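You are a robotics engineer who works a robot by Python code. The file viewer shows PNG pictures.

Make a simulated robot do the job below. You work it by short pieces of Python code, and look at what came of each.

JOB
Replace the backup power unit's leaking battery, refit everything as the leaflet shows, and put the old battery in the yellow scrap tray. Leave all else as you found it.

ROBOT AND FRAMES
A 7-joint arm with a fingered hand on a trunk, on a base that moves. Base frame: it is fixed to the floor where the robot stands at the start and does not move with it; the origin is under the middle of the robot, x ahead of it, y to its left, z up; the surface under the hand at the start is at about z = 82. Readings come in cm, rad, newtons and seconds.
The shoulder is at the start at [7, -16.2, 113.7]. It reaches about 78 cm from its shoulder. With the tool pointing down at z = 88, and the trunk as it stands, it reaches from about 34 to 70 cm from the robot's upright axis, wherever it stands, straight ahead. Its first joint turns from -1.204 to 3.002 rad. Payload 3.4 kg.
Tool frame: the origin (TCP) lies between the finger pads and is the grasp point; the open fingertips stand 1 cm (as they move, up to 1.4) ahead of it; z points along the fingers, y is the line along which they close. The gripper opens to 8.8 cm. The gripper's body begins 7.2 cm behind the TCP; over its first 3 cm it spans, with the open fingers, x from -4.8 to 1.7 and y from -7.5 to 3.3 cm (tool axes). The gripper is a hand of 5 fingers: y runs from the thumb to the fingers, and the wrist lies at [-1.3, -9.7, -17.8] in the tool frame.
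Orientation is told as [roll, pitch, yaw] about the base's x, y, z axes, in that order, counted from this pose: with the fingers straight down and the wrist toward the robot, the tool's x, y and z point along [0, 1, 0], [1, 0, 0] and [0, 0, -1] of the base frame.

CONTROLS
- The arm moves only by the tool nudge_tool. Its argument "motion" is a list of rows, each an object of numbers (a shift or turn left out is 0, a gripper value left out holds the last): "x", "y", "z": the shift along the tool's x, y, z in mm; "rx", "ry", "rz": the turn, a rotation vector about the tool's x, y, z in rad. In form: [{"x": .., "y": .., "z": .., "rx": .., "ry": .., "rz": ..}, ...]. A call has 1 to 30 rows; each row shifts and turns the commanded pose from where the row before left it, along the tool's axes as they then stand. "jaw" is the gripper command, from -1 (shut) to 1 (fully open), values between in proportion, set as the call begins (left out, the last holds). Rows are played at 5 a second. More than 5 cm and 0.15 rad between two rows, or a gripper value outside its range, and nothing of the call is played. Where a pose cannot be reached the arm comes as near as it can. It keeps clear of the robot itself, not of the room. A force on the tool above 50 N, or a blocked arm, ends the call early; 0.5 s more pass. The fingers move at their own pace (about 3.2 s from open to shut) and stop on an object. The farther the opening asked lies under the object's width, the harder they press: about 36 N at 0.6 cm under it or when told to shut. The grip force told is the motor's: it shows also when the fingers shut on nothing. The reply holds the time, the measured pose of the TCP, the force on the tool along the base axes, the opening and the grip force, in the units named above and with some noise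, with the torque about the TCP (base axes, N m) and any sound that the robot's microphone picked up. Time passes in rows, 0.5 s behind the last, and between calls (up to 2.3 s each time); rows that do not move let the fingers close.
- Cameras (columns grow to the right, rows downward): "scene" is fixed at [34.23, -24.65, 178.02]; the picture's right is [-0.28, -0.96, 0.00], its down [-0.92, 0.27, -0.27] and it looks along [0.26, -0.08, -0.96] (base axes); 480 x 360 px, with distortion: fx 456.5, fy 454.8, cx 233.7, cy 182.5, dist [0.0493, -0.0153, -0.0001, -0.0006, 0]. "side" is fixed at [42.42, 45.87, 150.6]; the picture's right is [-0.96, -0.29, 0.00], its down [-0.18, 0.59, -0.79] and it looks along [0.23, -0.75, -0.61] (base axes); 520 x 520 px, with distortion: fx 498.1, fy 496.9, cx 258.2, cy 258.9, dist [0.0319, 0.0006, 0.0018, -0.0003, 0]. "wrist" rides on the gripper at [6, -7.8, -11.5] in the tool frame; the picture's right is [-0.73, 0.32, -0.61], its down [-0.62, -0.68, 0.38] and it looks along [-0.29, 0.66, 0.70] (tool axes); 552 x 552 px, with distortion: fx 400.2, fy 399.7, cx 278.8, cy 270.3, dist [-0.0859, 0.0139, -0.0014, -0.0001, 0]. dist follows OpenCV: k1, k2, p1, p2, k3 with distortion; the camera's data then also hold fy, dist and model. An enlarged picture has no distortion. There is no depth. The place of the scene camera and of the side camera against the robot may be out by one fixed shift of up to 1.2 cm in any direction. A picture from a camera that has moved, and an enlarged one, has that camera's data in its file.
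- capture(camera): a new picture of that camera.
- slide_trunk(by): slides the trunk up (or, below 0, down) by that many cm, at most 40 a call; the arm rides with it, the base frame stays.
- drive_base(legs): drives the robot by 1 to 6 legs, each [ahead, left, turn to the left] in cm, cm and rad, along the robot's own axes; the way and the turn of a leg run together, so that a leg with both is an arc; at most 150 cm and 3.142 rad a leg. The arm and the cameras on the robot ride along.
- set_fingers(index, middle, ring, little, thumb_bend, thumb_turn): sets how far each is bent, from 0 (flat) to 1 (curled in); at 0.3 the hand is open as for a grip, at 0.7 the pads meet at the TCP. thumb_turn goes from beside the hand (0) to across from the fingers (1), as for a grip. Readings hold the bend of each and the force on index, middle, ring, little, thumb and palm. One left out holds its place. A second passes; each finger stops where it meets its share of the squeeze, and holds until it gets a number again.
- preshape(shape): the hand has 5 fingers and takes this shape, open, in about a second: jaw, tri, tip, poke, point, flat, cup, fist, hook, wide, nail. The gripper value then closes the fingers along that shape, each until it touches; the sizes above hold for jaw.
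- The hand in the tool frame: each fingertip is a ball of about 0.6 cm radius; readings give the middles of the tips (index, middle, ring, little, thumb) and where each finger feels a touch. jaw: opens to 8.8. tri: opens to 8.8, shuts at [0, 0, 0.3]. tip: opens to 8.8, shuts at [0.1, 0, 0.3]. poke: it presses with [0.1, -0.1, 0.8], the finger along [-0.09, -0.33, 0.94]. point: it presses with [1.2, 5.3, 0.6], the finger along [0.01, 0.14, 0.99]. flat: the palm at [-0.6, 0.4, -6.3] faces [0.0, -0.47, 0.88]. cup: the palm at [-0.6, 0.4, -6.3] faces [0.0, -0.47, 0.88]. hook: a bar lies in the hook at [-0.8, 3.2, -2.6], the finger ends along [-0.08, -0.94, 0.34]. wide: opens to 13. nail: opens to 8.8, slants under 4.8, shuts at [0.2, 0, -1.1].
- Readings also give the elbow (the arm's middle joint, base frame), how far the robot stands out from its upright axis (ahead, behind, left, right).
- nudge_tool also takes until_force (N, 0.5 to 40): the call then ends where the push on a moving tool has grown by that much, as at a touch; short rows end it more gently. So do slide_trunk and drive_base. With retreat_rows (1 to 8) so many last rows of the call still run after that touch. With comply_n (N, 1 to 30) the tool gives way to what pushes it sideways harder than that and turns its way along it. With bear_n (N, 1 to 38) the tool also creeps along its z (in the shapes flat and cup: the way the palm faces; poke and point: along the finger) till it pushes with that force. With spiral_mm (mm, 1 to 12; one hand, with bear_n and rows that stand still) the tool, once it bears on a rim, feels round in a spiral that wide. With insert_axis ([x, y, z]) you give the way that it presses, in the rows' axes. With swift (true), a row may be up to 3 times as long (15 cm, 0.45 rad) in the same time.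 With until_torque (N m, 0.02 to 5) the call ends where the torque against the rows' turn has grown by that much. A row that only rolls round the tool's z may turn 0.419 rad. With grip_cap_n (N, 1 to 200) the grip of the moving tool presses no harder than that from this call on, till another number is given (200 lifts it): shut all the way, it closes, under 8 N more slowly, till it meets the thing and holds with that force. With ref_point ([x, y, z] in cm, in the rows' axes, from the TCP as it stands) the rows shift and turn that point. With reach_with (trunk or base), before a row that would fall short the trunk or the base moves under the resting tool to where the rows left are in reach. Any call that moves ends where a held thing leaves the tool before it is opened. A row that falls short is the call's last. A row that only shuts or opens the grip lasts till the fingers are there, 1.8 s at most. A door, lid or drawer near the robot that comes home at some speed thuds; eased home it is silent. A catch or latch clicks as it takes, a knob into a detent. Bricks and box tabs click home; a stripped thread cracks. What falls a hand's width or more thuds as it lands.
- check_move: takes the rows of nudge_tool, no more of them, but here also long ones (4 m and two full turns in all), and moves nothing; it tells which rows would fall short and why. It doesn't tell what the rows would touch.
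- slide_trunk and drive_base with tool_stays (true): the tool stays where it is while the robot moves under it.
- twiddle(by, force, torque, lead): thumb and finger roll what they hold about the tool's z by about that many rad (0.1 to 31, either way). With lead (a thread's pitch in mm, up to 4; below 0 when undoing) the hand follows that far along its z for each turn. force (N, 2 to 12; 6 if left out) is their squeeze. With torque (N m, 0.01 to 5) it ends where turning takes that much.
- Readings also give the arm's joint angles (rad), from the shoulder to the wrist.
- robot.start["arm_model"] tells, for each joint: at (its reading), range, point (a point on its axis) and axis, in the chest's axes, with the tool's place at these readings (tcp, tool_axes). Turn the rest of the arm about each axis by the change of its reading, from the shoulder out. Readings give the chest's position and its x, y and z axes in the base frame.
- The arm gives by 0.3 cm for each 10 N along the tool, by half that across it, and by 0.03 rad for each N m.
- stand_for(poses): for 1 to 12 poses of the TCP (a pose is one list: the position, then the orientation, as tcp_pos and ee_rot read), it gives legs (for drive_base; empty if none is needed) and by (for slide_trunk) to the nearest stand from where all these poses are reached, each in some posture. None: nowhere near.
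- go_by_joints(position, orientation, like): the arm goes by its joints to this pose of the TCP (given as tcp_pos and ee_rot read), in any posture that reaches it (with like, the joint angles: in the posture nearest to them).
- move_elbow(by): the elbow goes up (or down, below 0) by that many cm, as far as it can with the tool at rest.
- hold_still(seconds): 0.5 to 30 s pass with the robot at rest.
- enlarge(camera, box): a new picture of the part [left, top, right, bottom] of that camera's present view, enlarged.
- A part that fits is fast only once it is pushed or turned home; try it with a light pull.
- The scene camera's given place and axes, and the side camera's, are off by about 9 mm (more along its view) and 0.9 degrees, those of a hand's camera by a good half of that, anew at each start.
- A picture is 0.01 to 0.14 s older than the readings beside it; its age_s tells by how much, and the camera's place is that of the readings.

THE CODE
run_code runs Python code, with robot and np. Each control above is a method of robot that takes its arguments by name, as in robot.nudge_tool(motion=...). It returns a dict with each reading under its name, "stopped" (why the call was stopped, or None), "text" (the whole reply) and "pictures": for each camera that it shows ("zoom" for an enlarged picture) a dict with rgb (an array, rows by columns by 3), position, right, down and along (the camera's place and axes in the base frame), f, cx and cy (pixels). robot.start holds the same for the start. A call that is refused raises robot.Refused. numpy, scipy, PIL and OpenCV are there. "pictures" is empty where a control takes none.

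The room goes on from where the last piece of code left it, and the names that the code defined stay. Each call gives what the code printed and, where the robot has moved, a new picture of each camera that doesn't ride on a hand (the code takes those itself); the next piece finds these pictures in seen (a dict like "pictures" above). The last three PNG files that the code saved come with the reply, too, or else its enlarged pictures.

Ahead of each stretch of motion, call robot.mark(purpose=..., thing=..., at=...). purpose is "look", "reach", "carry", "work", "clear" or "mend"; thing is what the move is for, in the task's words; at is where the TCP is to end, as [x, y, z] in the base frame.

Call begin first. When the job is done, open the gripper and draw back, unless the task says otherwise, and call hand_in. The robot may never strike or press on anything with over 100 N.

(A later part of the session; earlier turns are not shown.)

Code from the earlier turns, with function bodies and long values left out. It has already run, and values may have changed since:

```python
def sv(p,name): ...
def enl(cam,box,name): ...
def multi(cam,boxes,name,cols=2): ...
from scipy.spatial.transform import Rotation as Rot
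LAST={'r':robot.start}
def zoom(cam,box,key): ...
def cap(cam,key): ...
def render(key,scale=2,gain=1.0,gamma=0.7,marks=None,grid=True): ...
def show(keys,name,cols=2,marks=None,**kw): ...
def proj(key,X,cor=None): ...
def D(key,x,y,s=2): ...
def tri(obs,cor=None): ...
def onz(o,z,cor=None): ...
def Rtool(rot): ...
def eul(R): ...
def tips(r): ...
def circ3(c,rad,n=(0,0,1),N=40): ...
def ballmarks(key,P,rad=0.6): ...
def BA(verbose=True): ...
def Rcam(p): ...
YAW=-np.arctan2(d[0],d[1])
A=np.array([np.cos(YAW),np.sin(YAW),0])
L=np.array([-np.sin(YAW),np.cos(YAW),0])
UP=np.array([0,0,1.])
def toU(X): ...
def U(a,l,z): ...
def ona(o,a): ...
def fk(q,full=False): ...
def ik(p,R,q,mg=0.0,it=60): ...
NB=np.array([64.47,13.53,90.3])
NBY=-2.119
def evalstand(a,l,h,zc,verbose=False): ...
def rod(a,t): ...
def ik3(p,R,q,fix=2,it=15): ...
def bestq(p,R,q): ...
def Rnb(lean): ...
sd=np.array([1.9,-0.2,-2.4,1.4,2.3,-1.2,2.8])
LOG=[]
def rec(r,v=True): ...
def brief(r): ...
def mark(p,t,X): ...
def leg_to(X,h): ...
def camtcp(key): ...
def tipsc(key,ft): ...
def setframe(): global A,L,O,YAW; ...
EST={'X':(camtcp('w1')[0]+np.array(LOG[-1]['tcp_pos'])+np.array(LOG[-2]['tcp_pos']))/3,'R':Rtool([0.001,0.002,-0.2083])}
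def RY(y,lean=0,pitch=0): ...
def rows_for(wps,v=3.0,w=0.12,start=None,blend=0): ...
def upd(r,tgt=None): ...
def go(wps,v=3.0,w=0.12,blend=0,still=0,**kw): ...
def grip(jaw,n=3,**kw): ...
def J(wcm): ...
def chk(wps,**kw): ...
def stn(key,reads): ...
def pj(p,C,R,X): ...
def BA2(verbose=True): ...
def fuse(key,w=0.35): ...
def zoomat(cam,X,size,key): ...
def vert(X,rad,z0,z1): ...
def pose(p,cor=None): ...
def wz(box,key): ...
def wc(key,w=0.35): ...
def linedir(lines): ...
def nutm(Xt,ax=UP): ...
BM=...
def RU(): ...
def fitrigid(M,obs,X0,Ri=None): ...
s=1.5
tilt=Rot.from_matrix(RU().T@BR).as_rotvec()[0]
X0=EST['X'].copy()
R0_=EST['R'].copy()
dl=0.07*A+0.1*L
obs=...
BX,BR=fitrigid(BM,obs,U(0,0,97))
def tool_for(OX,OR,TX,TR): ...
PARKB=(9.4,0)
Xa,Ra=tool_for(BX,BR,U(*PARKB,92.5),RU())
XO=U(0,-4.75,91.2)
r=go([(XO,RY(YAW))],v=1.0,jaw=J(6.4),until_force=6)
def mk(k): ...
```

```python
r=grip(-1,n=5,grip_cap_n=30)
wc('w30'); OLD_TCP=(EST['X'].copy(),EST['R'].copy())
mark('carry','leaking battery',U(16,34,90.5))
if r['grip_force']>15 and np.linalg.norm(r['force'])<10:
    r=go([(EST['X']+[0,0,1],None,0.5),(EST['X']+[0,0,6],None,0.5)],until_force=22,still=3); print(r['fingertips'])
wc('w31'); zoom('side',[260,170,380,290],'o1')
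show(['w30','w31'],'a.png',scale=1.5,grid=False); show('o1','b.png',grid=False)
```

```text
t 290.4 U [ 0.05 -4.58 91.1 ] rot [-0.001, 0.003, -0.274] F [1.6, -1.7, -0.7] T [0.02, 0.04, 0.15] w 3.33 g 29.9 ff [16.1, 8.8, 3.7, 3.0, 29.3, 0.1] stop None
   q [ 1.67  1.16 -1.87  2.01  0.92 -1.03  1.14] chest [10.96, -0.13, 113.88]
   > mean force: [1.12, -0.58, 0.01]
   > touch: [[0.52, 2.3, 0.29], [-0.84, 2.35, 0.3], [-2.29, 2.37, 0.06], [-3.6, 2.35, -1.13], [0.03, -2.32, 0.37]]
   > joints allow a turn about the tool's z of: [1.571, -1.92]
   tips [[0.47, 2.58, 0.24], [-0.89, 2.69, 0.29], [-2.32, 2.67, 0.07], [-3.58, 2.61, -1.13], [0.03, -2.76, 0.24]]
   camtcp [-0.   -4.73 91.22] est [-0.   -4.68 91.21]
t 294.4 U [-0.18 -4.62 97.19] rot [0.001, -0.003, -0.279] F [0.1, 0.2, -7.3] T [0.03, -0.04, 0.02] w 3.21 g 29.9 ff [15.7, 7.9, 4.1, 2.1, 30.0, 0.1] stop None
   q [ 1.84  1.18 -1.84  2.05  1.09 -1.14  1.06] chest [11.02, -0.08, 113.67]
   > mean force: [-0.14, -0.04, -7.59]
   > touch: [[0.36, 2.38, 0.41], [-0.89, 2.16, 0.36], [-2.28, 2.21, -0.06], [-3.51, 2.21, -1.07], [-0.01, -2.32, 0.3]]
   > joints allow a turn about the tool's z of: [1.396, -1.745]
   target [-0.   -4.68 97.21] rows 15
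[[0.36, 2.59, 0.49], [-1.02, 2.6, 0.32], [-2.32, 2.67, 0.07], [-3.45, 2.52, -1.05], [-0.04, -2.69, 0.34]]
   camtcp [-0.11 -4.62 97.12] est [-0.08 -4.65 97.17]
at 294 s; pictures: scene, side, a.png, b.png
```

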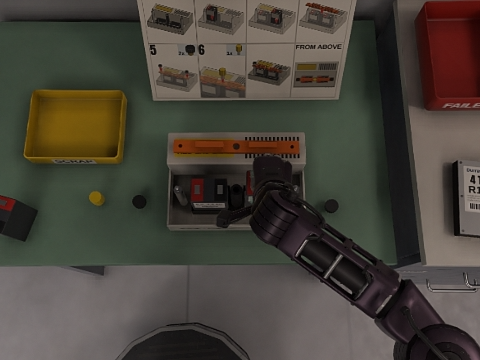

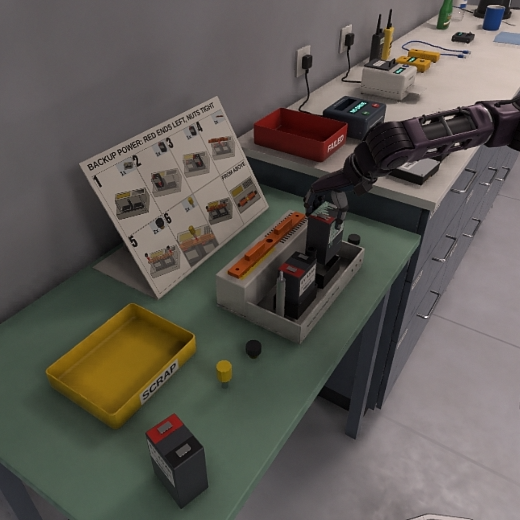

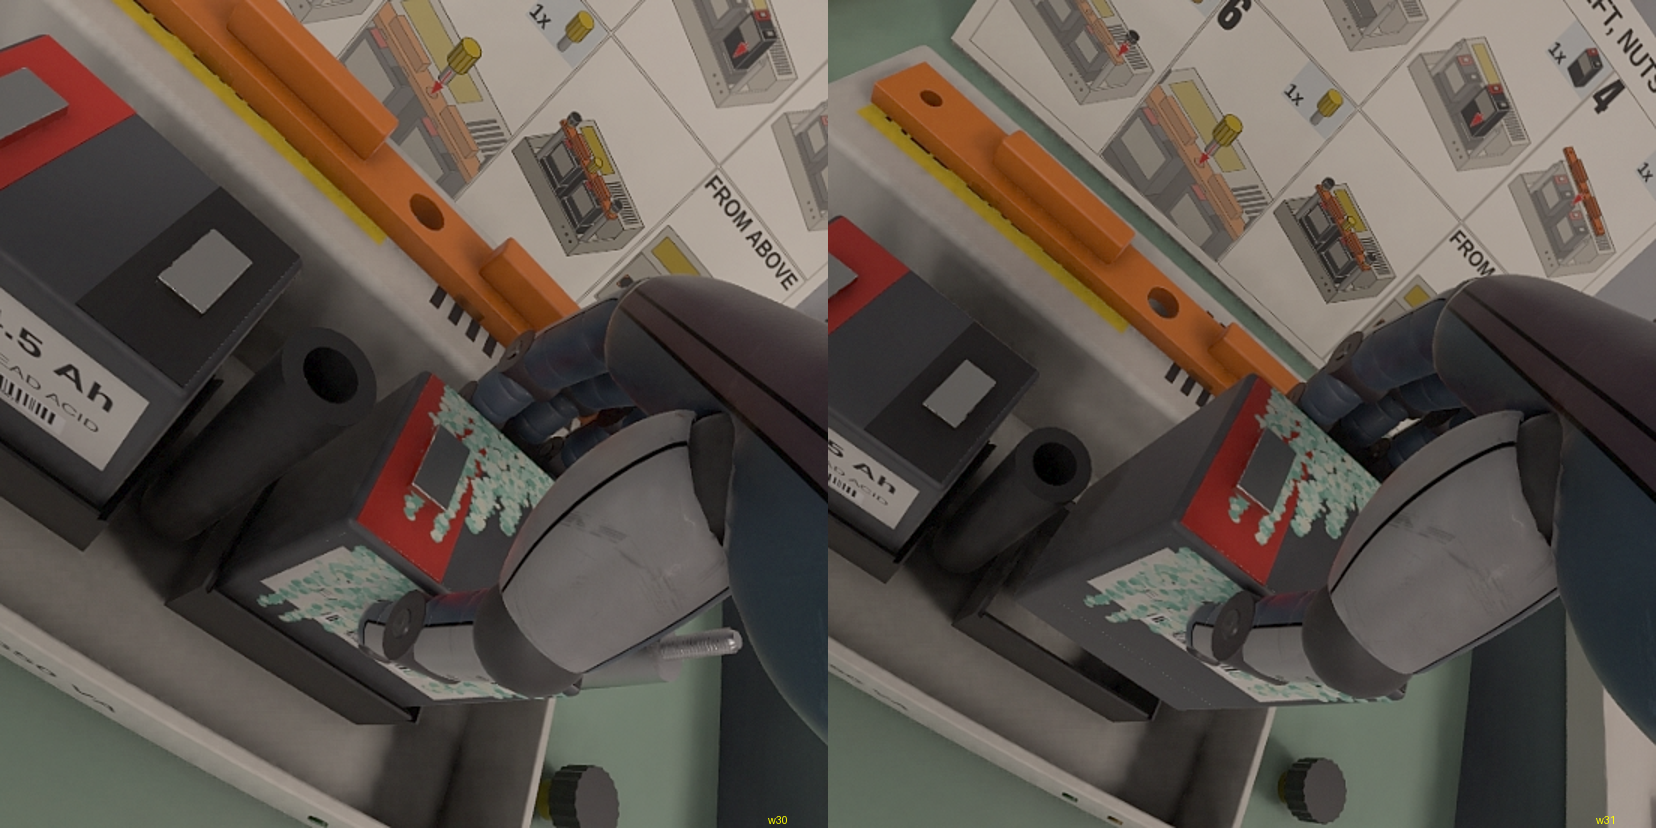

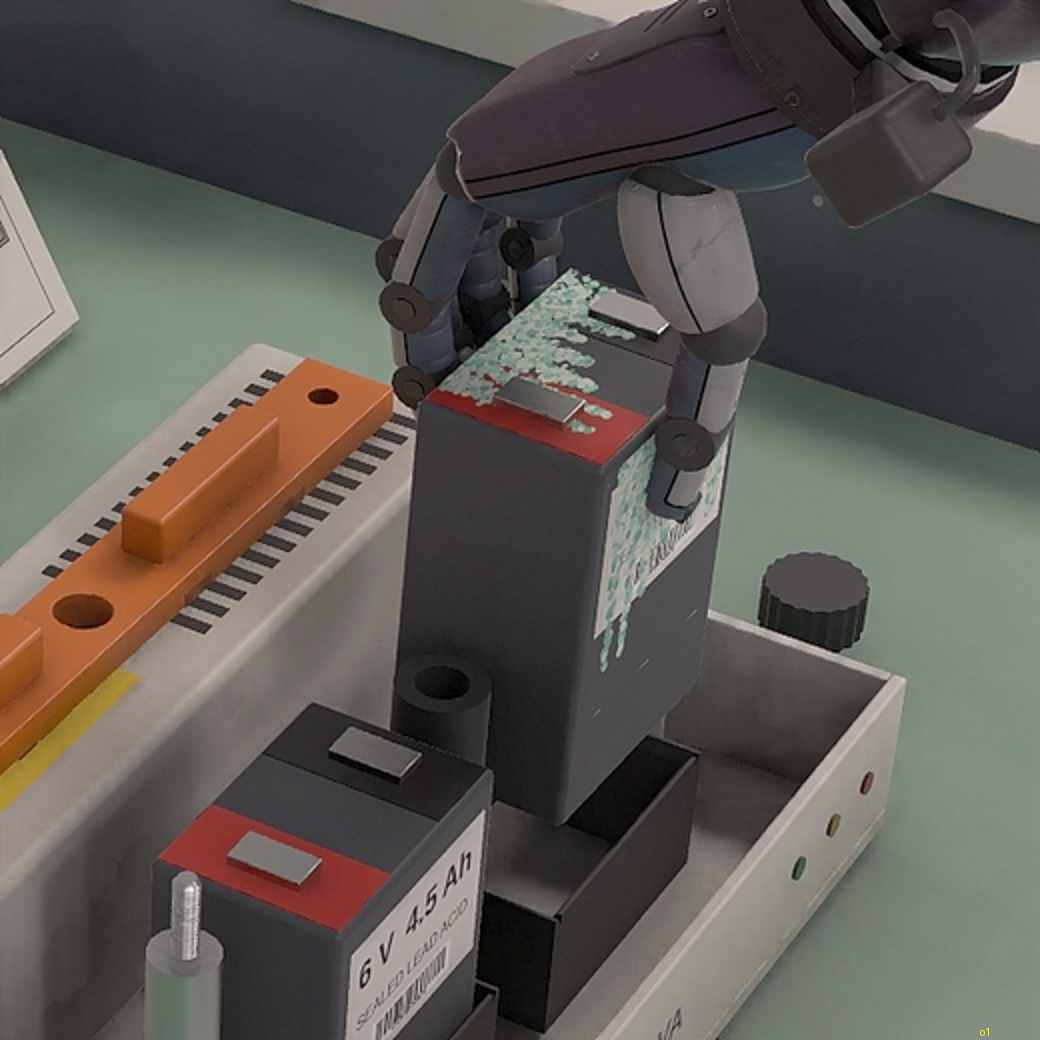

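```python
BT={'rFL':(-2.21,3.38,0),'rBL':(2.21,3.38,0),'rFR':(-2.21,1.16,0),'rBR':(2.21,1.16,0),'kFL':(-2.21,-1.16,0),'kBL':(2.21,-1.16,0),'kFR':(-2.21,-3.38,0),'kBR':(2.21,-3.38,0)}
zoom('side',[135,405,215,485],'n0'); zoom('scene',[0,190,53,243],'n1')
show(['n0','n1'],'a.png',grid=False,gamma=0.55)
NBT=NB+0.58*np.array([np.cos(-0.548),np.sin(-0.548),0]); NBT[2]=90.2
out=[]
for a in (-45,-43,-41.5):
  for l in (50,54,58,62):
   for h in (-0.7,-0.62,-0.55,-0.47,-0.4):
    for zc in (109,113.7):
      C=U(a,l,zc); Rb=rod([0,0,1],h)
      q,m=bestq(Rb.T@(NBT-C),Rb.T@Rnb(0),sd); q1,m1=bestq(Rb.T@(NBT+[0,0,4]-C),Rb.T@Rnb(0),sd)
      out.append((round(min(m,m1),3),a,l,h,zc,np.round(q,2).tolist()))
out.sort(reverse=True)
for zc in (109,113.7):
  for o in [o for o in out if o[4]==zc][:12]: print([float(x) for x in o[:5]],o[5])
```

```text
[0.137, -41.5, 62.0, -0.7, 109.0] [2.29, -0.23, -2.42, 1.78, 2.16, -1.27, 2.82]
[0.134, -41.5, 58.0, -0.62, 109.0] [2.32, -0.26, -2.42, 1.79, 2.25, -1.26, 2.86]
[0.121, -41.5, 62.0, -0.62, 109.0] [2.29, -0.13, -2.44, 1.85, 2.13, -1.27, 2.87]
[0.119, -43.0, 62.0, -0.7, 109.0] [2.27, -0.25, -2.43, 1.71, 2.17, -1.28, 2.77]
[0.116, -43.0, 58.0, -0.62, 109.0] [2.29, -0.27, -2.43, 1.72, 2.25, -1.28, 2.83]
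[0.105, -43.0, 62.0, -0.62, 109.0] [2.26, -0.15, -2.45, 1.78, 2.13, -1.3, 2.83]
[0.105, -43.0, 58.0, -0.55, 109.0] [2.28, -0.18, -2.45, 1.78, 2.21, -1.29, 2.88]
[0.104, -41.5, 58.0, -0.55, 109.0] [2.33, -0.2, -2.46, 1.85, 2.25, -1.24, 2.9]
[0.098, -41.5, 54.0, -0.55, 109.0] [2.33, -0.3, -2.41, 1.77, 2.33, -1.27, 2.9]
[0.096, -43.0, 54.0, -0.47, 109.0] [2.31, -0.23, -2.47, 1.77, 2.32, -1.27, 2.91]
[0.092, -45.0, 62.0, -0.7, 109.0] [2.24, -0.27, -2.46, 1.61, 2.19, -1.31, 2.7]
[0.091, -43.0, 62.0, -0.55, 109.0] [2.26, -0.06, -2.46, 1.84, 2.1, -1.31, 2.89]
[0.128, -43.0, 62.0, -0.7, 113.7] [2.12, -0.24, -2.44, 1.69, 2.05, -1.27, 2.87]
[0.109, -45.0, 62.0, -0.7, 113.7] [2.09, -0.26, -2.45, 1.59, 2.07, -1.3, 2.81]
[0.106, -45.0, 58.0, -0.62, 113.7] [2.11, -0.28, -2.45, 1.6, 2.14, -1.3, 2.87]
[0.103, -41.5, 62.0, -0.7, 113.7] [2.17, -0.26, -2.46, 1.77, 2.08, -1.21, 2.9]
[0.1, -45.0, 62.0, -0.62, 113.7] [2.09, -0.16, -2.46, 1.66, 2.03, -1.31, 2.87]
[0.095, -43.0, 58.0, -0.62, 113.7] [2.16, -0.3, -2.47, 1.7, 2.17, -1.23, 2.91]
[0.09, -45.0, 58.0, -0.55, 113.7] [2.11, -0.21, -2.48, 1.67, 2.12, -1.29, 2.91]
[0.088, -45.0, 62.0, -0.55, 113.7] [2.09, -0.08, -2.48, 1.72, 2.01, -1.31, 2.91]
[0.086, -43.0, 62.0, -0.62, 113.7] [2.14, -0.17, -2.48, 1.76, 2.05, -1.25, 2.92]
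[0.085, -45.0, 54.0, -0.55, 113.7] [2.11, -0.31, -2.45, 1.59, 2.21, -1.31, 2.91]
[0.08, -43.0, 58.0, -0.7, 113.7] [2.1, -0.32, -2.37, 1.63, 2.09, -1.33, 2.91]
[0.076, -41.5, 58.0, -0.62, 113.7] [2.21, -0.32, -2.49, 1.77, 2.2, -1.17, 2.93]
at 294 s; pictures: none, as the robot has not moved
```

View /workdir/runs/start0/a.png

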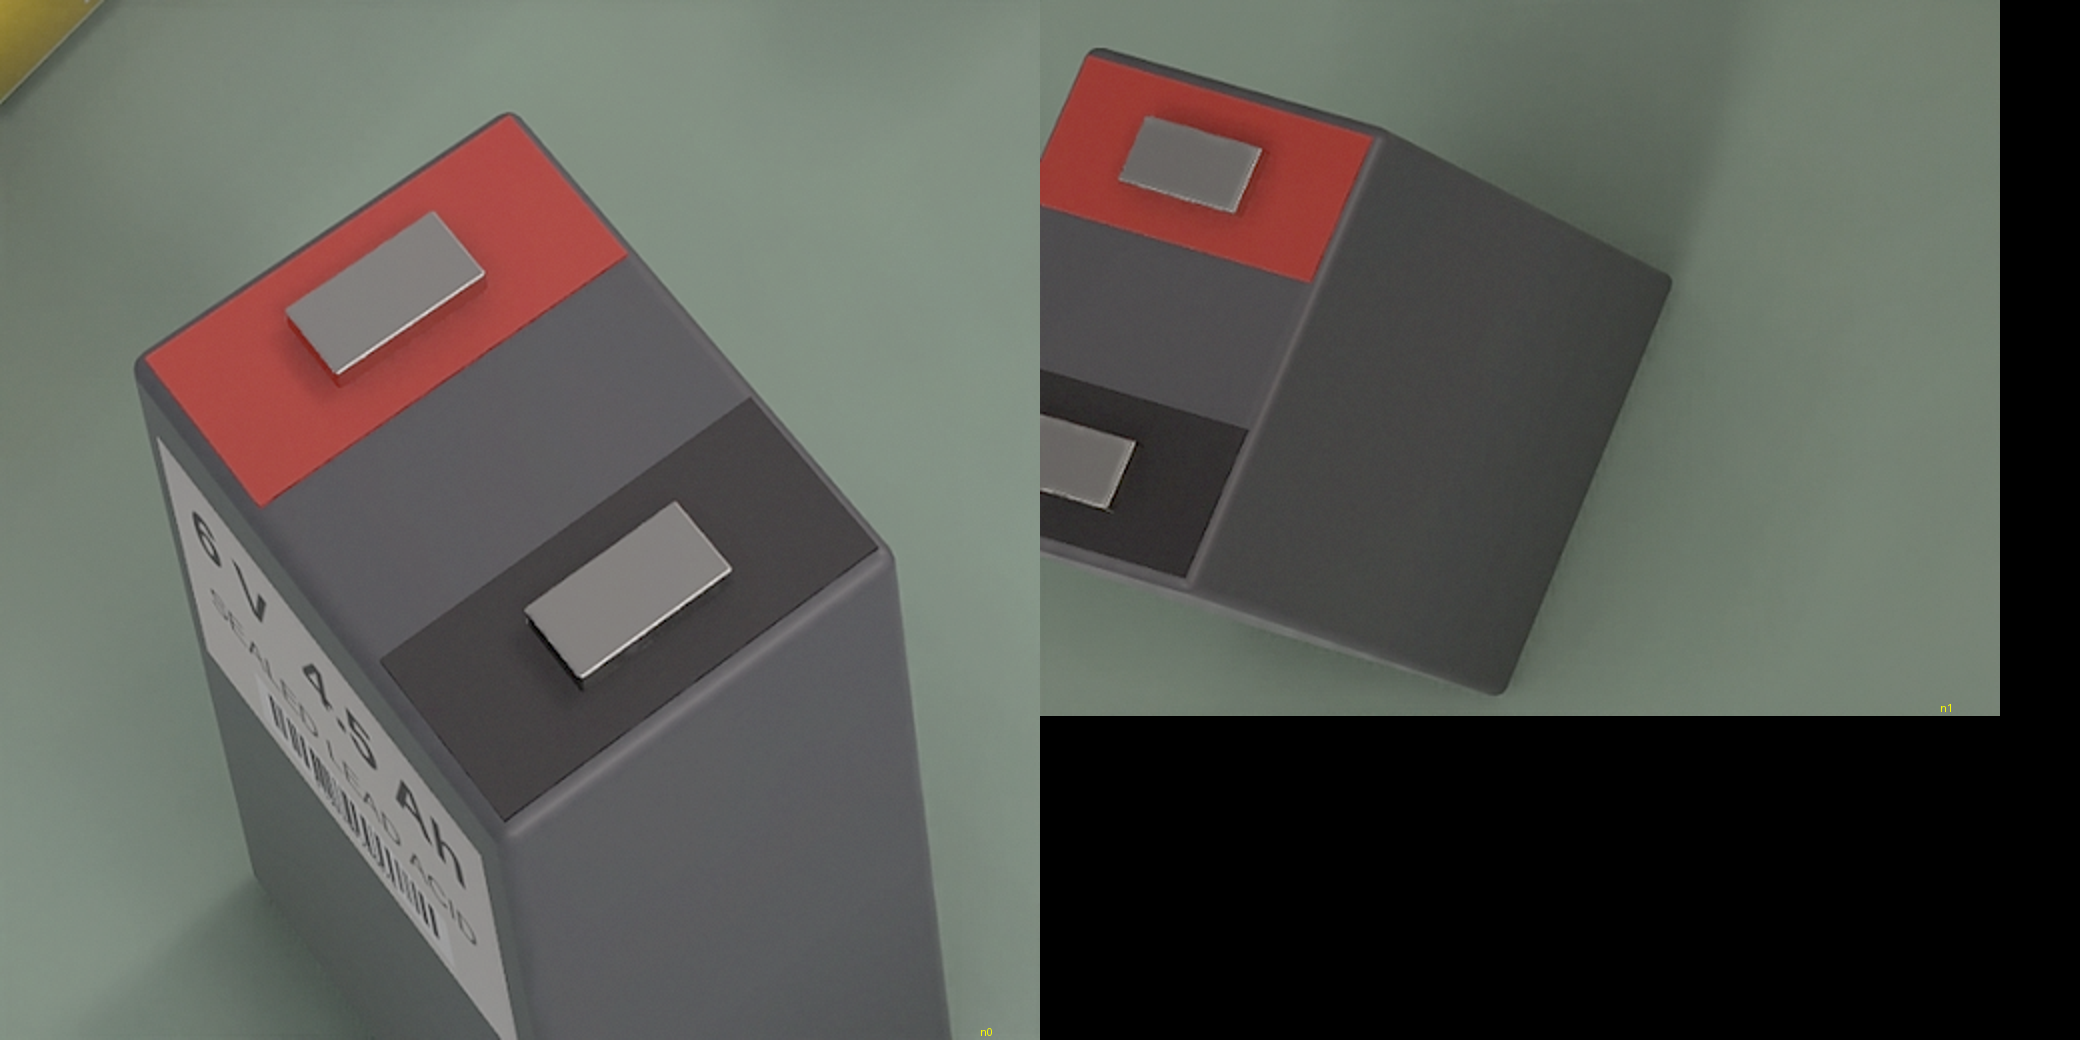

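```python
obs=[(n,D('n0',*xy)) for n,xy in dict(rBL=(508,115),rFL=(145,357),rFR=(261,506),rBR=(627,255),kBL=(750,397),kFL=(380,661),kFR=(506,820),kBR=(878,547)).items()]+[(n,D('n1',x-1040,y)) for n,(x,y) in dict(rFL=(1089,54),rBL=(1372,137),rBR=(1309,283),kBL=(1249,430),kBR=(1186,578)).items()]
NX,NR=fitrigid(BT,obs,NB+[0,0,2],rod(UP,NBY)); print(NX,Rot.from_matrix(NR).as_euler('xyz'))
STAND1=np.mean([q['robot x, y, heading'] for q in LOG[-10:]],0); print(STAND1)
r=go([(U(-0.2,-4.68,101),None,1.5),(U(-0.3,-4.68,106),None,2.0)])
if not r['stopped'] and abs(r['tcp_pos'][2]-106)<0.6:
    zoom('side',[290,230,360,300],'p0'); wc('w32')
    lg=leg_to(U(-43.5,61,0),-0.68); print(lg)
    r=rec(robot.drive_base(legs=[lg])); upd(r); print(r['robot x, y, heading'],toU(np.r_[r['robot x, y, heading'][:2],0]))
    wc('w33'); zoom('scene',[225,165,305,225],'p1')
    show(['w32','w33'],'a.png',scale=1.5,grid=False); show(['p0','p1'],'b.png',scale=1.5,grid=False,gamma=0.55)
```

```text
fit [-4.34 45.22 92.23] rot [-0.032  0.014 -0.006] res [0.03 0.07 0.06 0.04 0.07 0.03 0.04 0.09 0.05 0.1  0.09 0.07 0.12]
[64.626 13.634 92.226] [-0.032  0.014 -2.125]
[10.61   0.364 -0.206]
t 296.1 U [ -0.39  -4.74 105.9 ] rot [0.001, -0.003, -0.278] F [0.0, 0.2, -8.3] T [0.07, 0.0, 0.0] w 3.21 g 30.2 ff [15.8, 8.0, 4.2, 1.9, 30.0, 0.0] stop None
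   q [ 2.02  1.16 -1.76  1.99  1.31 -1.29  0.94] chest [11.06, -0.17, 113.87]
   > touch: [[0.46, 2.34, 0.33], [-0.97, 2.24, 0.33], [-2.33, 2.14, -0.02], [-3.48, 2.12, -0.97], [0.04, -2.41, 0.3]]
   > joints allow a turn about the tool's z of: [1.047, -1.571]
   target [ -0.3   -4.68 106.  ] rows 6
   camtcp [ -0.34  -4.7  105.95] est [ -0.33  -4.7  105.96]
[1.9316429873727163, 44.776979182004794, -0.4740000000000001]
t 299.2 U [ -6.63  19.23 105.91] rot [0.002, -0.006, -0.751] F [0.6, 0.3, -8.2] T [0.06, -0.07, 0.0] w 3.18 g 29.9 ff [15.7, 7.9, 4.0, 2.4, 30.1, 0.0] stop None
   q [ 2.02  1.16 -1.76  1.99  1.3  -1.29  0.94] chest [32.31, 40.63, 113.85]
   > touch: [[0.45, 2.32, 0.44], [-0.93, 2.26, 0.4], [-2.27, 2.21, -0.1], [-3.59, 2.12, -1.14], [-0.05, -2.42, 0.28]]
[32.6, 41.08, -0.683] [-42.704  62.741   0.   ]
   camtcp [ -6.73  19.11 106.  ] est [ -6.66  19.18 105.94]
at 299 s; pictures: scene, side, a.png, b.png
```

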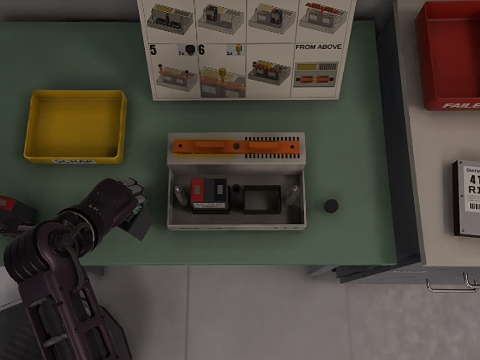

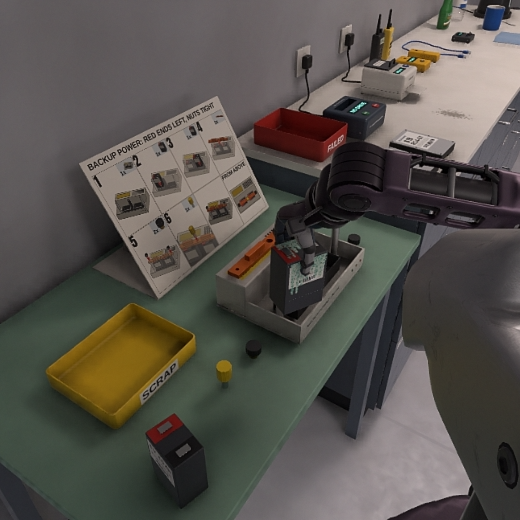

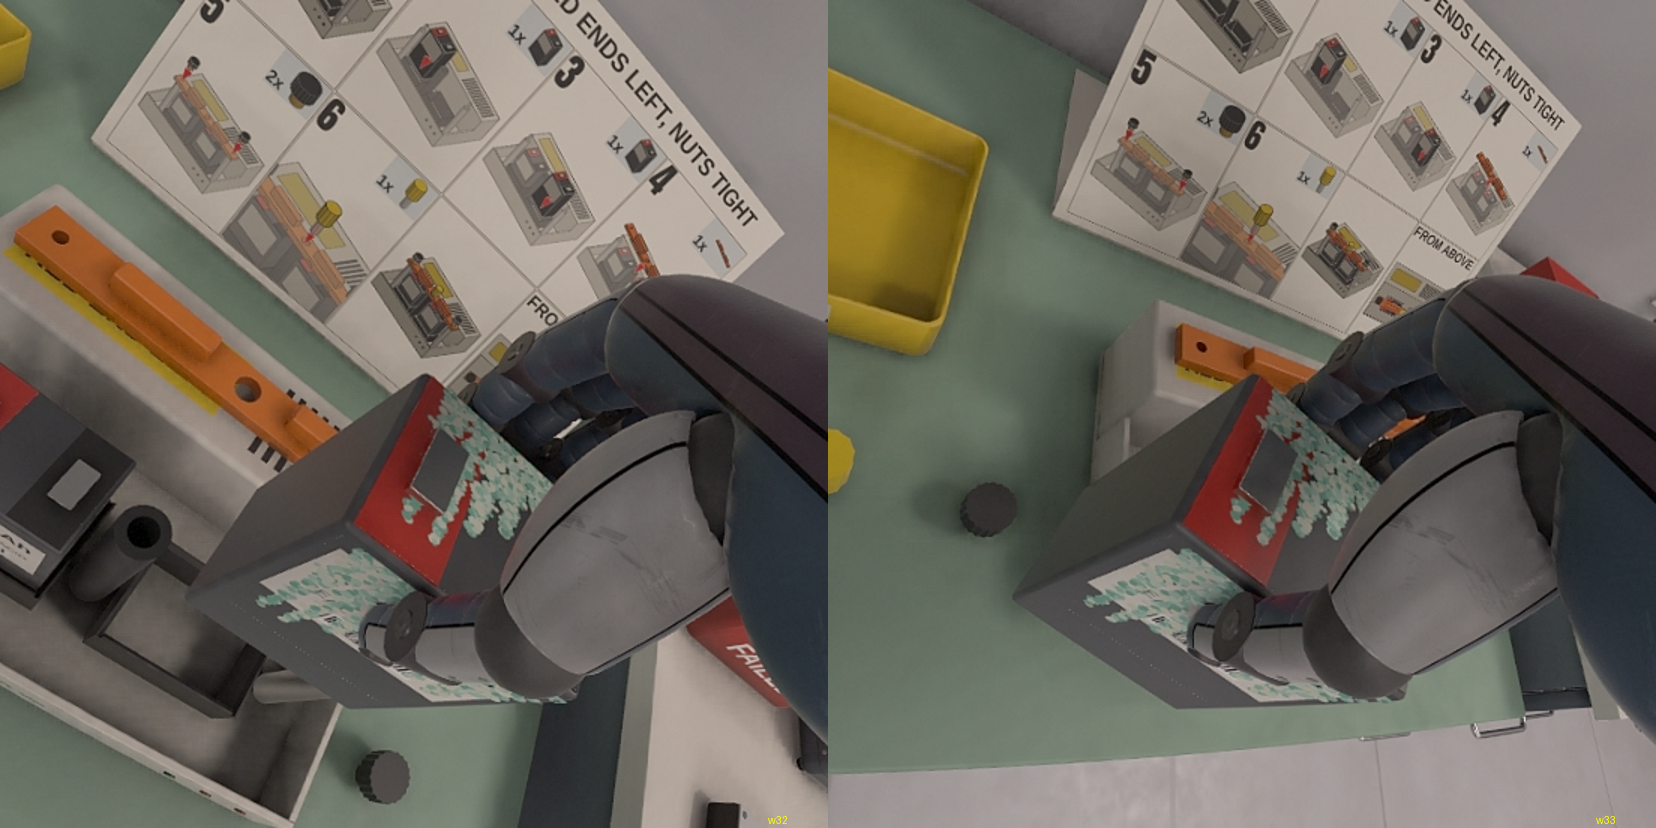

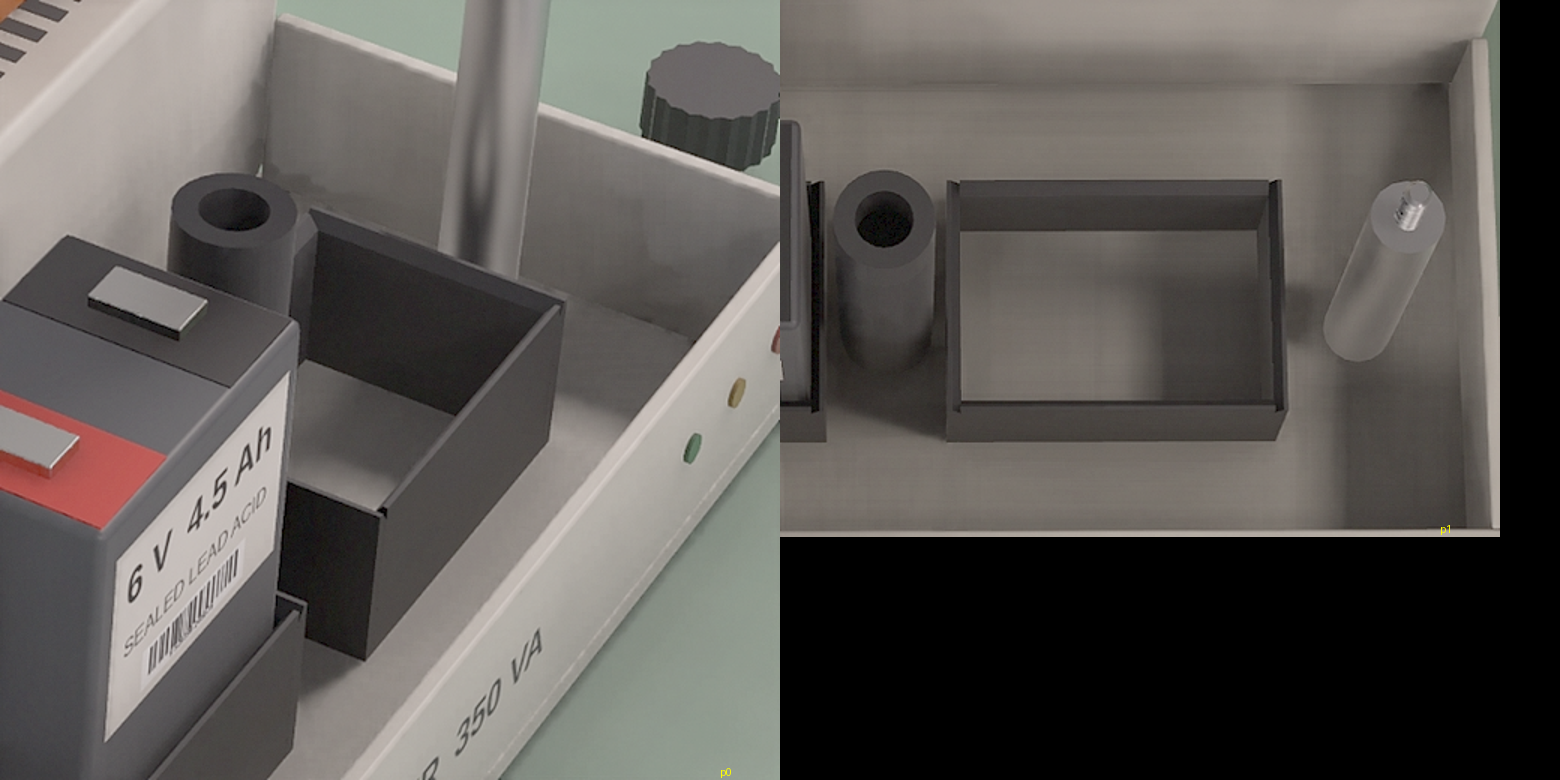

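```python
NBY=-2.125; NBT=NX+0.58*rod(UP,NBY)[:,1]; NBT[2]=90.35
wps=[(U(5,27.5,103.5),RY(-0.72)),(U(14.5,34.3,99.5),RY(-0.7)),(U(16,35.3,96),RY(-0.7)),(U(16,35.3,91.6),RY(-0.7),1.5)]
chk(wps,blend=1)
print(robot.check_move(motion=rows_for(wps+[(U(16,35.3,97),),(U(6,41,98),RY(-1.4)),(NBT+[0,0,5],RY(NBY)),(NBT,)],v=8,w=0.3)[0])['text'])
mark('carry','leaking battery',U(16,35.3,90.7))
r=go(wps,blend=1)
if not r['stopped']:
    r=go([(EST['X']-[0,0,2],)],v=0.15,until_force=7)
wc('w34'); zoomat('side',U(16,35,88),170,'t0')
show(['w34','t0'],'a.png',scale=1.5,grid=False)
```

```text
every row is in reach
fingertips at the last pose, as now bent (base frame): [[83.5, -2.9, 91.2], [82.8, -4.0, 91.2], [81.8, -5.1, 91.6], [80.9, -6.0, 92.7], [79.2, 0.2, 91.3]]
every row is in reach
fingertips at the last pose, as now bent (base frame): [[64.0, 10.9, 89.9], [62.9, 11.5, 89.9], [61.6, 12.3, 90.3], [60.6, 13.0, 91.4], [66.5, 15.6, 90.0]]
t 302.6 U [15.95 35.19 91.51] rot [0.002, -0.001, -0.703] F [0.1, 0.5, -7.4] T [0.04, -0.02, -0.01] w 3.17 g 30.0 ff [15.6, 7.7, 3.9, 2.5, 30.0, 0.0] stop None
   q [ 1.63  0.28 -1.85  1.25  1.1  -1.03  1.2 ] chest [32.55, 40.7, 113.84]
   > touch: [[0.36, 2.29, 0.39], [-0.89, 2.21, 0.49], [-2.24, 2.24, 0.0], [-3.7, 2.26, -1.11], [-0.07, -2.54, 0.34]]
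   > joints allow a turn about the tool's z of: [1.047, -1.222]
   target [16.  35.3 91.6] rows 15
t 305.0 U [15.96 35.2  90.64] rot [0.001, 0.001, -0.703] F [-0.2, 0.9, -4.0] T [0.08, 0.06, -0.01] w 3.18 g 29.9 ff [15.9, 8.2, 3.3, 2.1, 30.1, 0.1] stop stopped in row 10: the force on the tool changed by as much as was asked; the commanded pose now lies on the row's line, as far along as the tool got
   q [ 1.61  0.28 -1.85  1.23  1.09 -1.02  1.2 ] chest [32.54, 40.66, 113.8]
   > touch: [[0.43, 2.28, 0.44], [-1.01, 2.27, 0.38], [-2.31, 2.09, 0.01], [-3.59, 2.14, -1.06], [0.03, -2.48, 0.31]]
   > joints allow a turn about the tool's z of: [1.047, -1.222]
   > stopped in row 10: the force on the tool changed by as much as was asked; the commanded pose now lies on the row's line, as far along as the tool got
   target [15.98 35.27 89.57] rows 14
   camtcp [15.97 35.2  90.7 ] est [15.97 35.2  90.66]
at 305 s; pictures: scene, side, a.png
```

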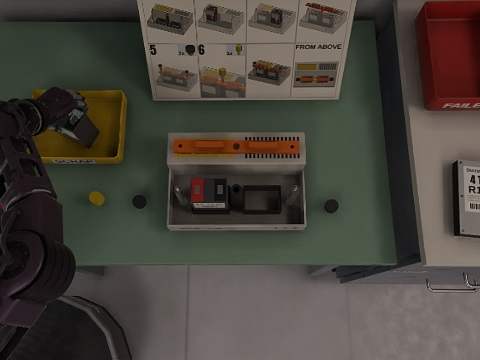

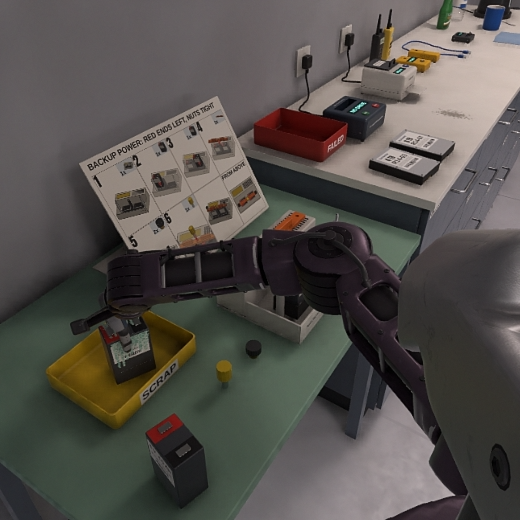

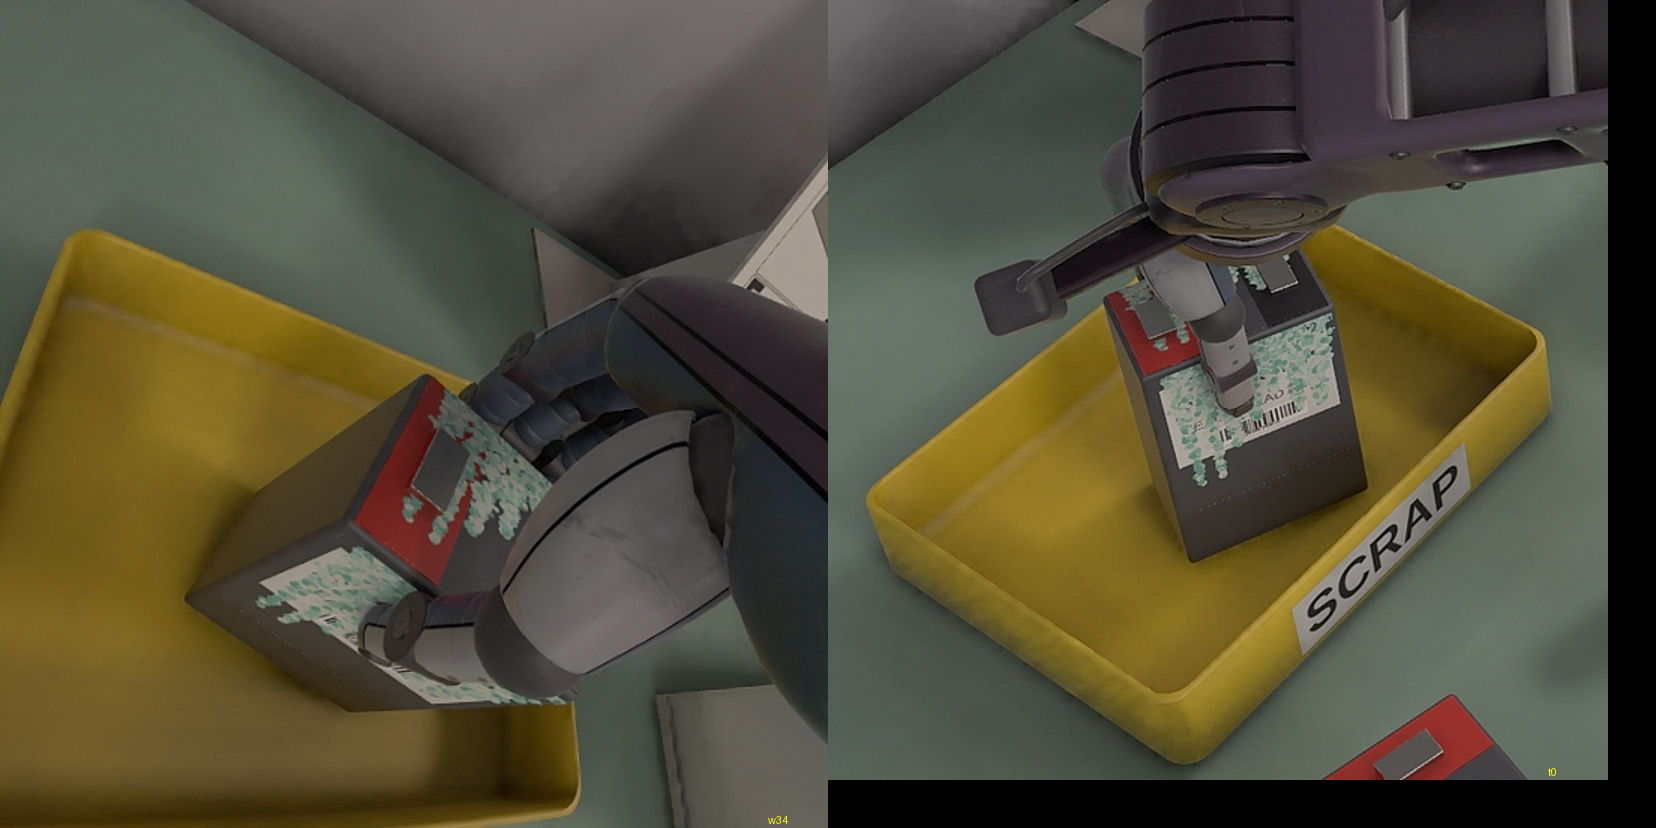

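```python
mark('clear','leaking battery',U(16,35.3,96))
r=go([(EST['X']-[0,0,0.12],)],still=2,jaw=J(7.0))
mark('reach','new battery',NBT)
u=toU(EST['X'])
wps=[(U(u[0],u[1],95),None,1.6),(U(13,37,97),RY(-0.9)),(U(1,43,97),RY(-1.8)),(NBT+[0,0,4.8],RY(NBY))]
chk(wps,blend=1,w=0.13)
r=go(wps,blend=1,w=0.13)
wc('w35'); zoomat('side',NX+[0,0,0],130,'n2')
def batm(X,R):
    P=lambda *p:[X+R@np.array(q) for q in p]
    o=[P(BT['rFL'],BT['rBL'],BT['rBR'],BT['rFR'],BT['rFL']),P(BT['kFL'],BT['kBL'],BT['kBR'],BT['kFR'],BT['kFL'])]
    c=[(-2.33,3.48),(2.33,3.48),(2.33,-3.48),(-2.33,-3.48)]
    o+=[P(*[(x,y,-10.1) for x,y in c+c[:1]])]+[P((x,y,0),(x,y,-10.1)) for x,y in c]
    return [np.array(q) for q in o]
def mk(k): return [proj(k,q) for q in batm(NX,rod(UP,NBY))]+ballmarks(k,(EST['X']+np.array(LAST['r']['fingertips'])@EST['R'].T)[[0,4]])
show('w35','a.png',grid=False,marks=mk); show('n2','b.png',grid=False,marks=mk)
```

```text
t 306.1 U [15.94 35.14 90.58] rot [0.001, -0.001, -0.703] F [-0.4, 0.3, 0.0] T [0.02, 0.02, -0.01] w 7.26 g 0.0 ff [0.0, 0.1, 0.0, 0.0, 0.0, 0.0] stop None
   q [ 1.61  0.28 -1.85  1.23  1.08 -1.02  1.21] chest [32.49, 40.69, 113.81]
   > mean force: [0.23, 0.1, -0.14]
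   > joints allow a turn about the tool's z of: [1.047, -1.222]
   target [15.97 35.2  90.54] rows 3
every row is in reach
fingertips at the last pose, as now bent (base frame): [[63.3, 9.5, 94.7], [62.2, 10.3, 94.8], [60.9, 11.1, 95.1], [59.8, 11.6, 96.4], [67.4, 17.1, 94.9]]
t 310.1 U [-3.71 45.06 95.21] rot [-0.003, -0.006, -2.125] F [-0.5, -1.0, -0.1] T [-0.03, -0.01, 0.04] w 7.24 g 0.0 ff [0.1, 0.0, 0.0, 0.1, 0.0, 0.1] stop None
   q [ 2.19 -0.14 -2.33  1.72  2.06 -1.42  2.85] chest [32.5, 40.79, 113.74]
   > joints allow a turn about the tool's z of: [0.524, -2.269]
   target [-3.78 45.06 95.15] rows 15
   camtcp [-3.62 44.97 95.27] est [-3.71 45.03 95.2 ]
at 310 s; pictures: scene, side, a.png, b.png
```

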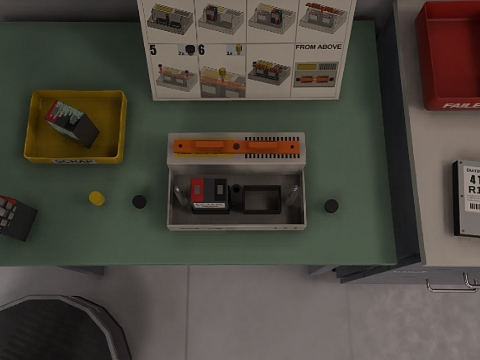

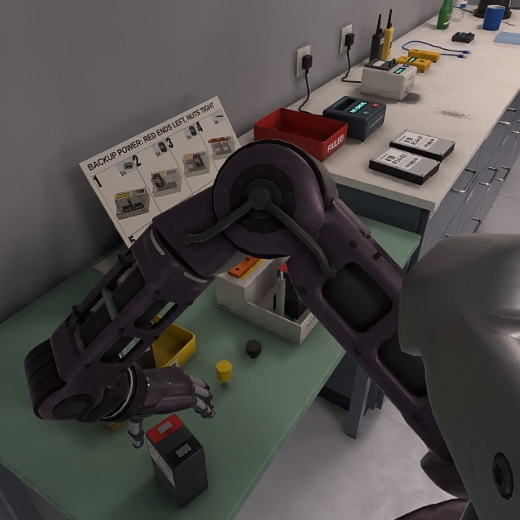

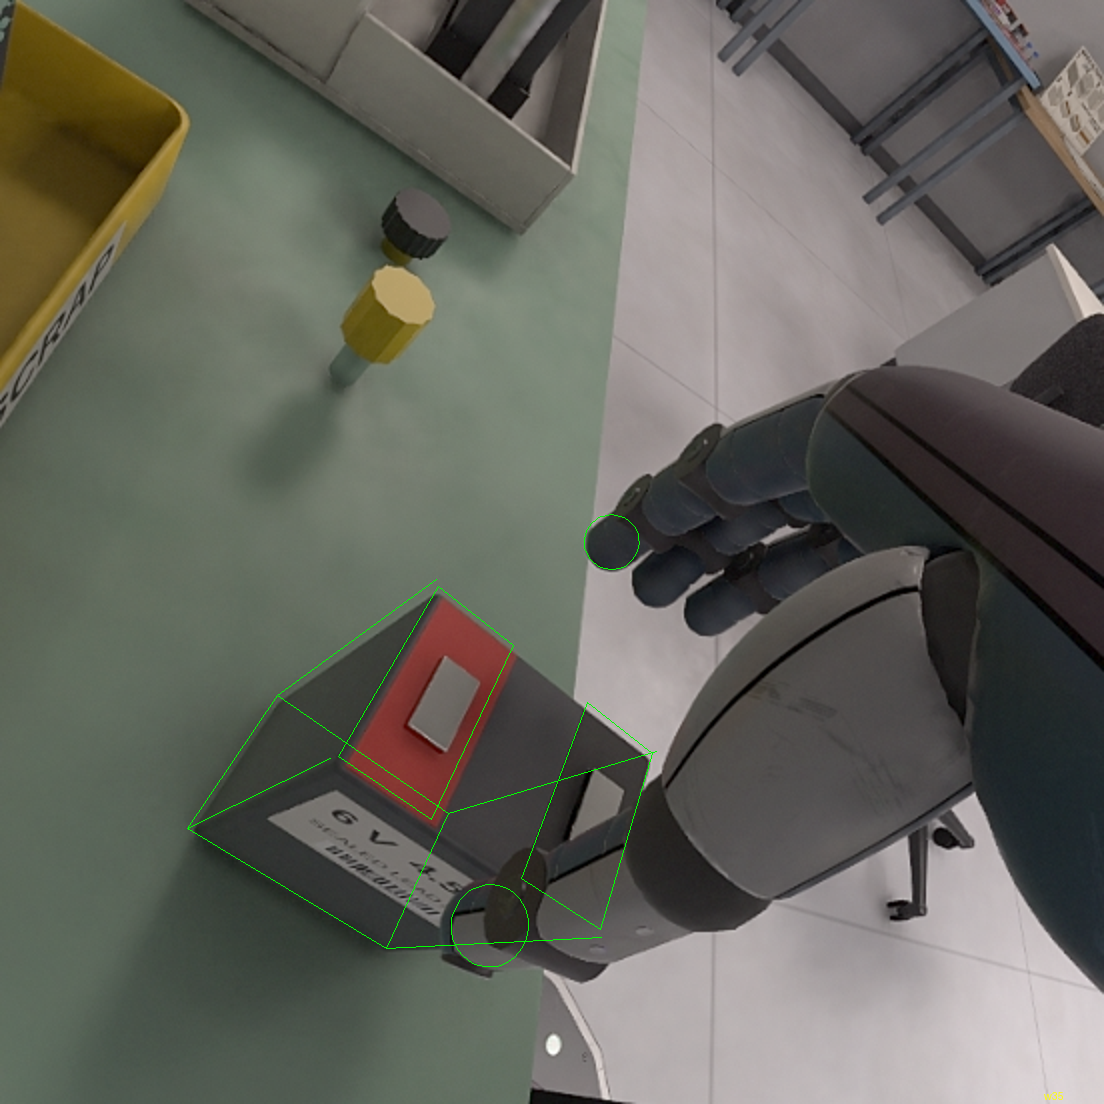

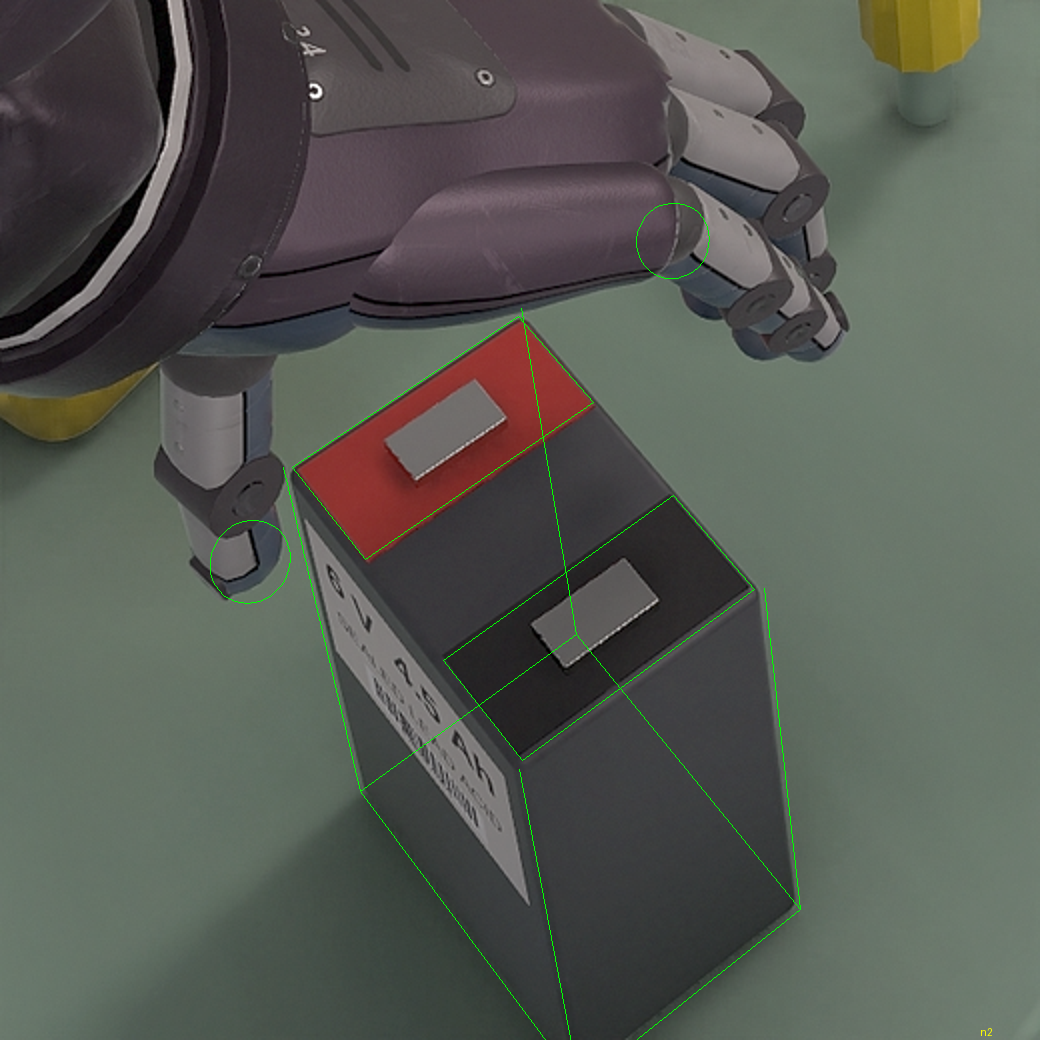

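```python
P=[onz(D('w35',*xy),92.15)-rod(UP,NBY)@np.array(BT[n]) for n,xy in dict(rBL=(445,598),rBR=(516,655),rFL=(348,763),rFR=(440,826)).items()]
print(np.array(P)); NX2=np.mean(P,0); NBT=NX2+0.55*rod(UP,NBY)[:,1]; NBT[2]=90.35
r=go([(NBT,RY(NBY))],v=1.0,until_force=6)
if not r['stopped']:
    r=grip(-1,n=6,grip_cap_n=30)
wc('w36'); zoomat('side',NX,130,'n3')
show(['w30','w36'],'a.png',scale=1.5,grid=False); show('n3','b.png',scale=1.5,grid=False)
```

```text
[[64.424 13.856 92.15 ]
 [64.532 13.828 92.15 ]
 [64.407 13.74  92.15 ]
 [64.41  13.76  92.15 ]]
t 312.6 U [-4.07 45.25 90.28] rot [0.003, 0.0, -2.125] F [-0.8, 0.1, -0.4] T [-0.02, -0.01, -0.02] w 7.24 g 0.0 ff [0.1, 0.0, 0.1, 0.0, 0.0, 0.0] stop None
   q [ 2.04 -0.14 -2.34  1.72  1.93 -1.4   2.96] chest [32.51, 40.79, 113.99]
   > joints allow a turn about the tool's z of: [0.349, -2.443]
   target [-4.03 45.17 90.35] rows 5
t 315.5 U [-4.12 45.24 90.28] rot [0.002, 0.0, -2.121] F [-0.9, -0.5, 0.3] T [0.04, -0.02, 0.05] w 3.23 g 29.6 ff [16.0, 9.6, 3.8, 1.2, 30.2, 0.0] stop None
   q [ 2.04 -0.13 -2.33  1.73  1.93 -1.4   2.96] chest [32.5, 40.78, 113.99]
   > mean force: [-0.38, -0.59, -0.13]
   > touch: [[0.35, 2.16, 0.31], [-0.92, 2.23, 0.32], [-2.33, 2.15, -0.05], [-3.62, 2.03, -1.04], [0.05, -2.54, 0.28]]
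   > joints allow a turn about the tool's z of: [0.349, -2.443]
   tips [[0.37, 2.5, 0.2], [-0.99, 2.56, 0.32], [-2.27, 2.51, -0.01], [-3.61, 2.35, -1.04], [0.13, -2.79, 0.23]]
   camtcp [-4.1  45.13 90.33] est [-4.08 45.18 90.32]
at 316 s; pictures: scene, side, a.png, b.png
```

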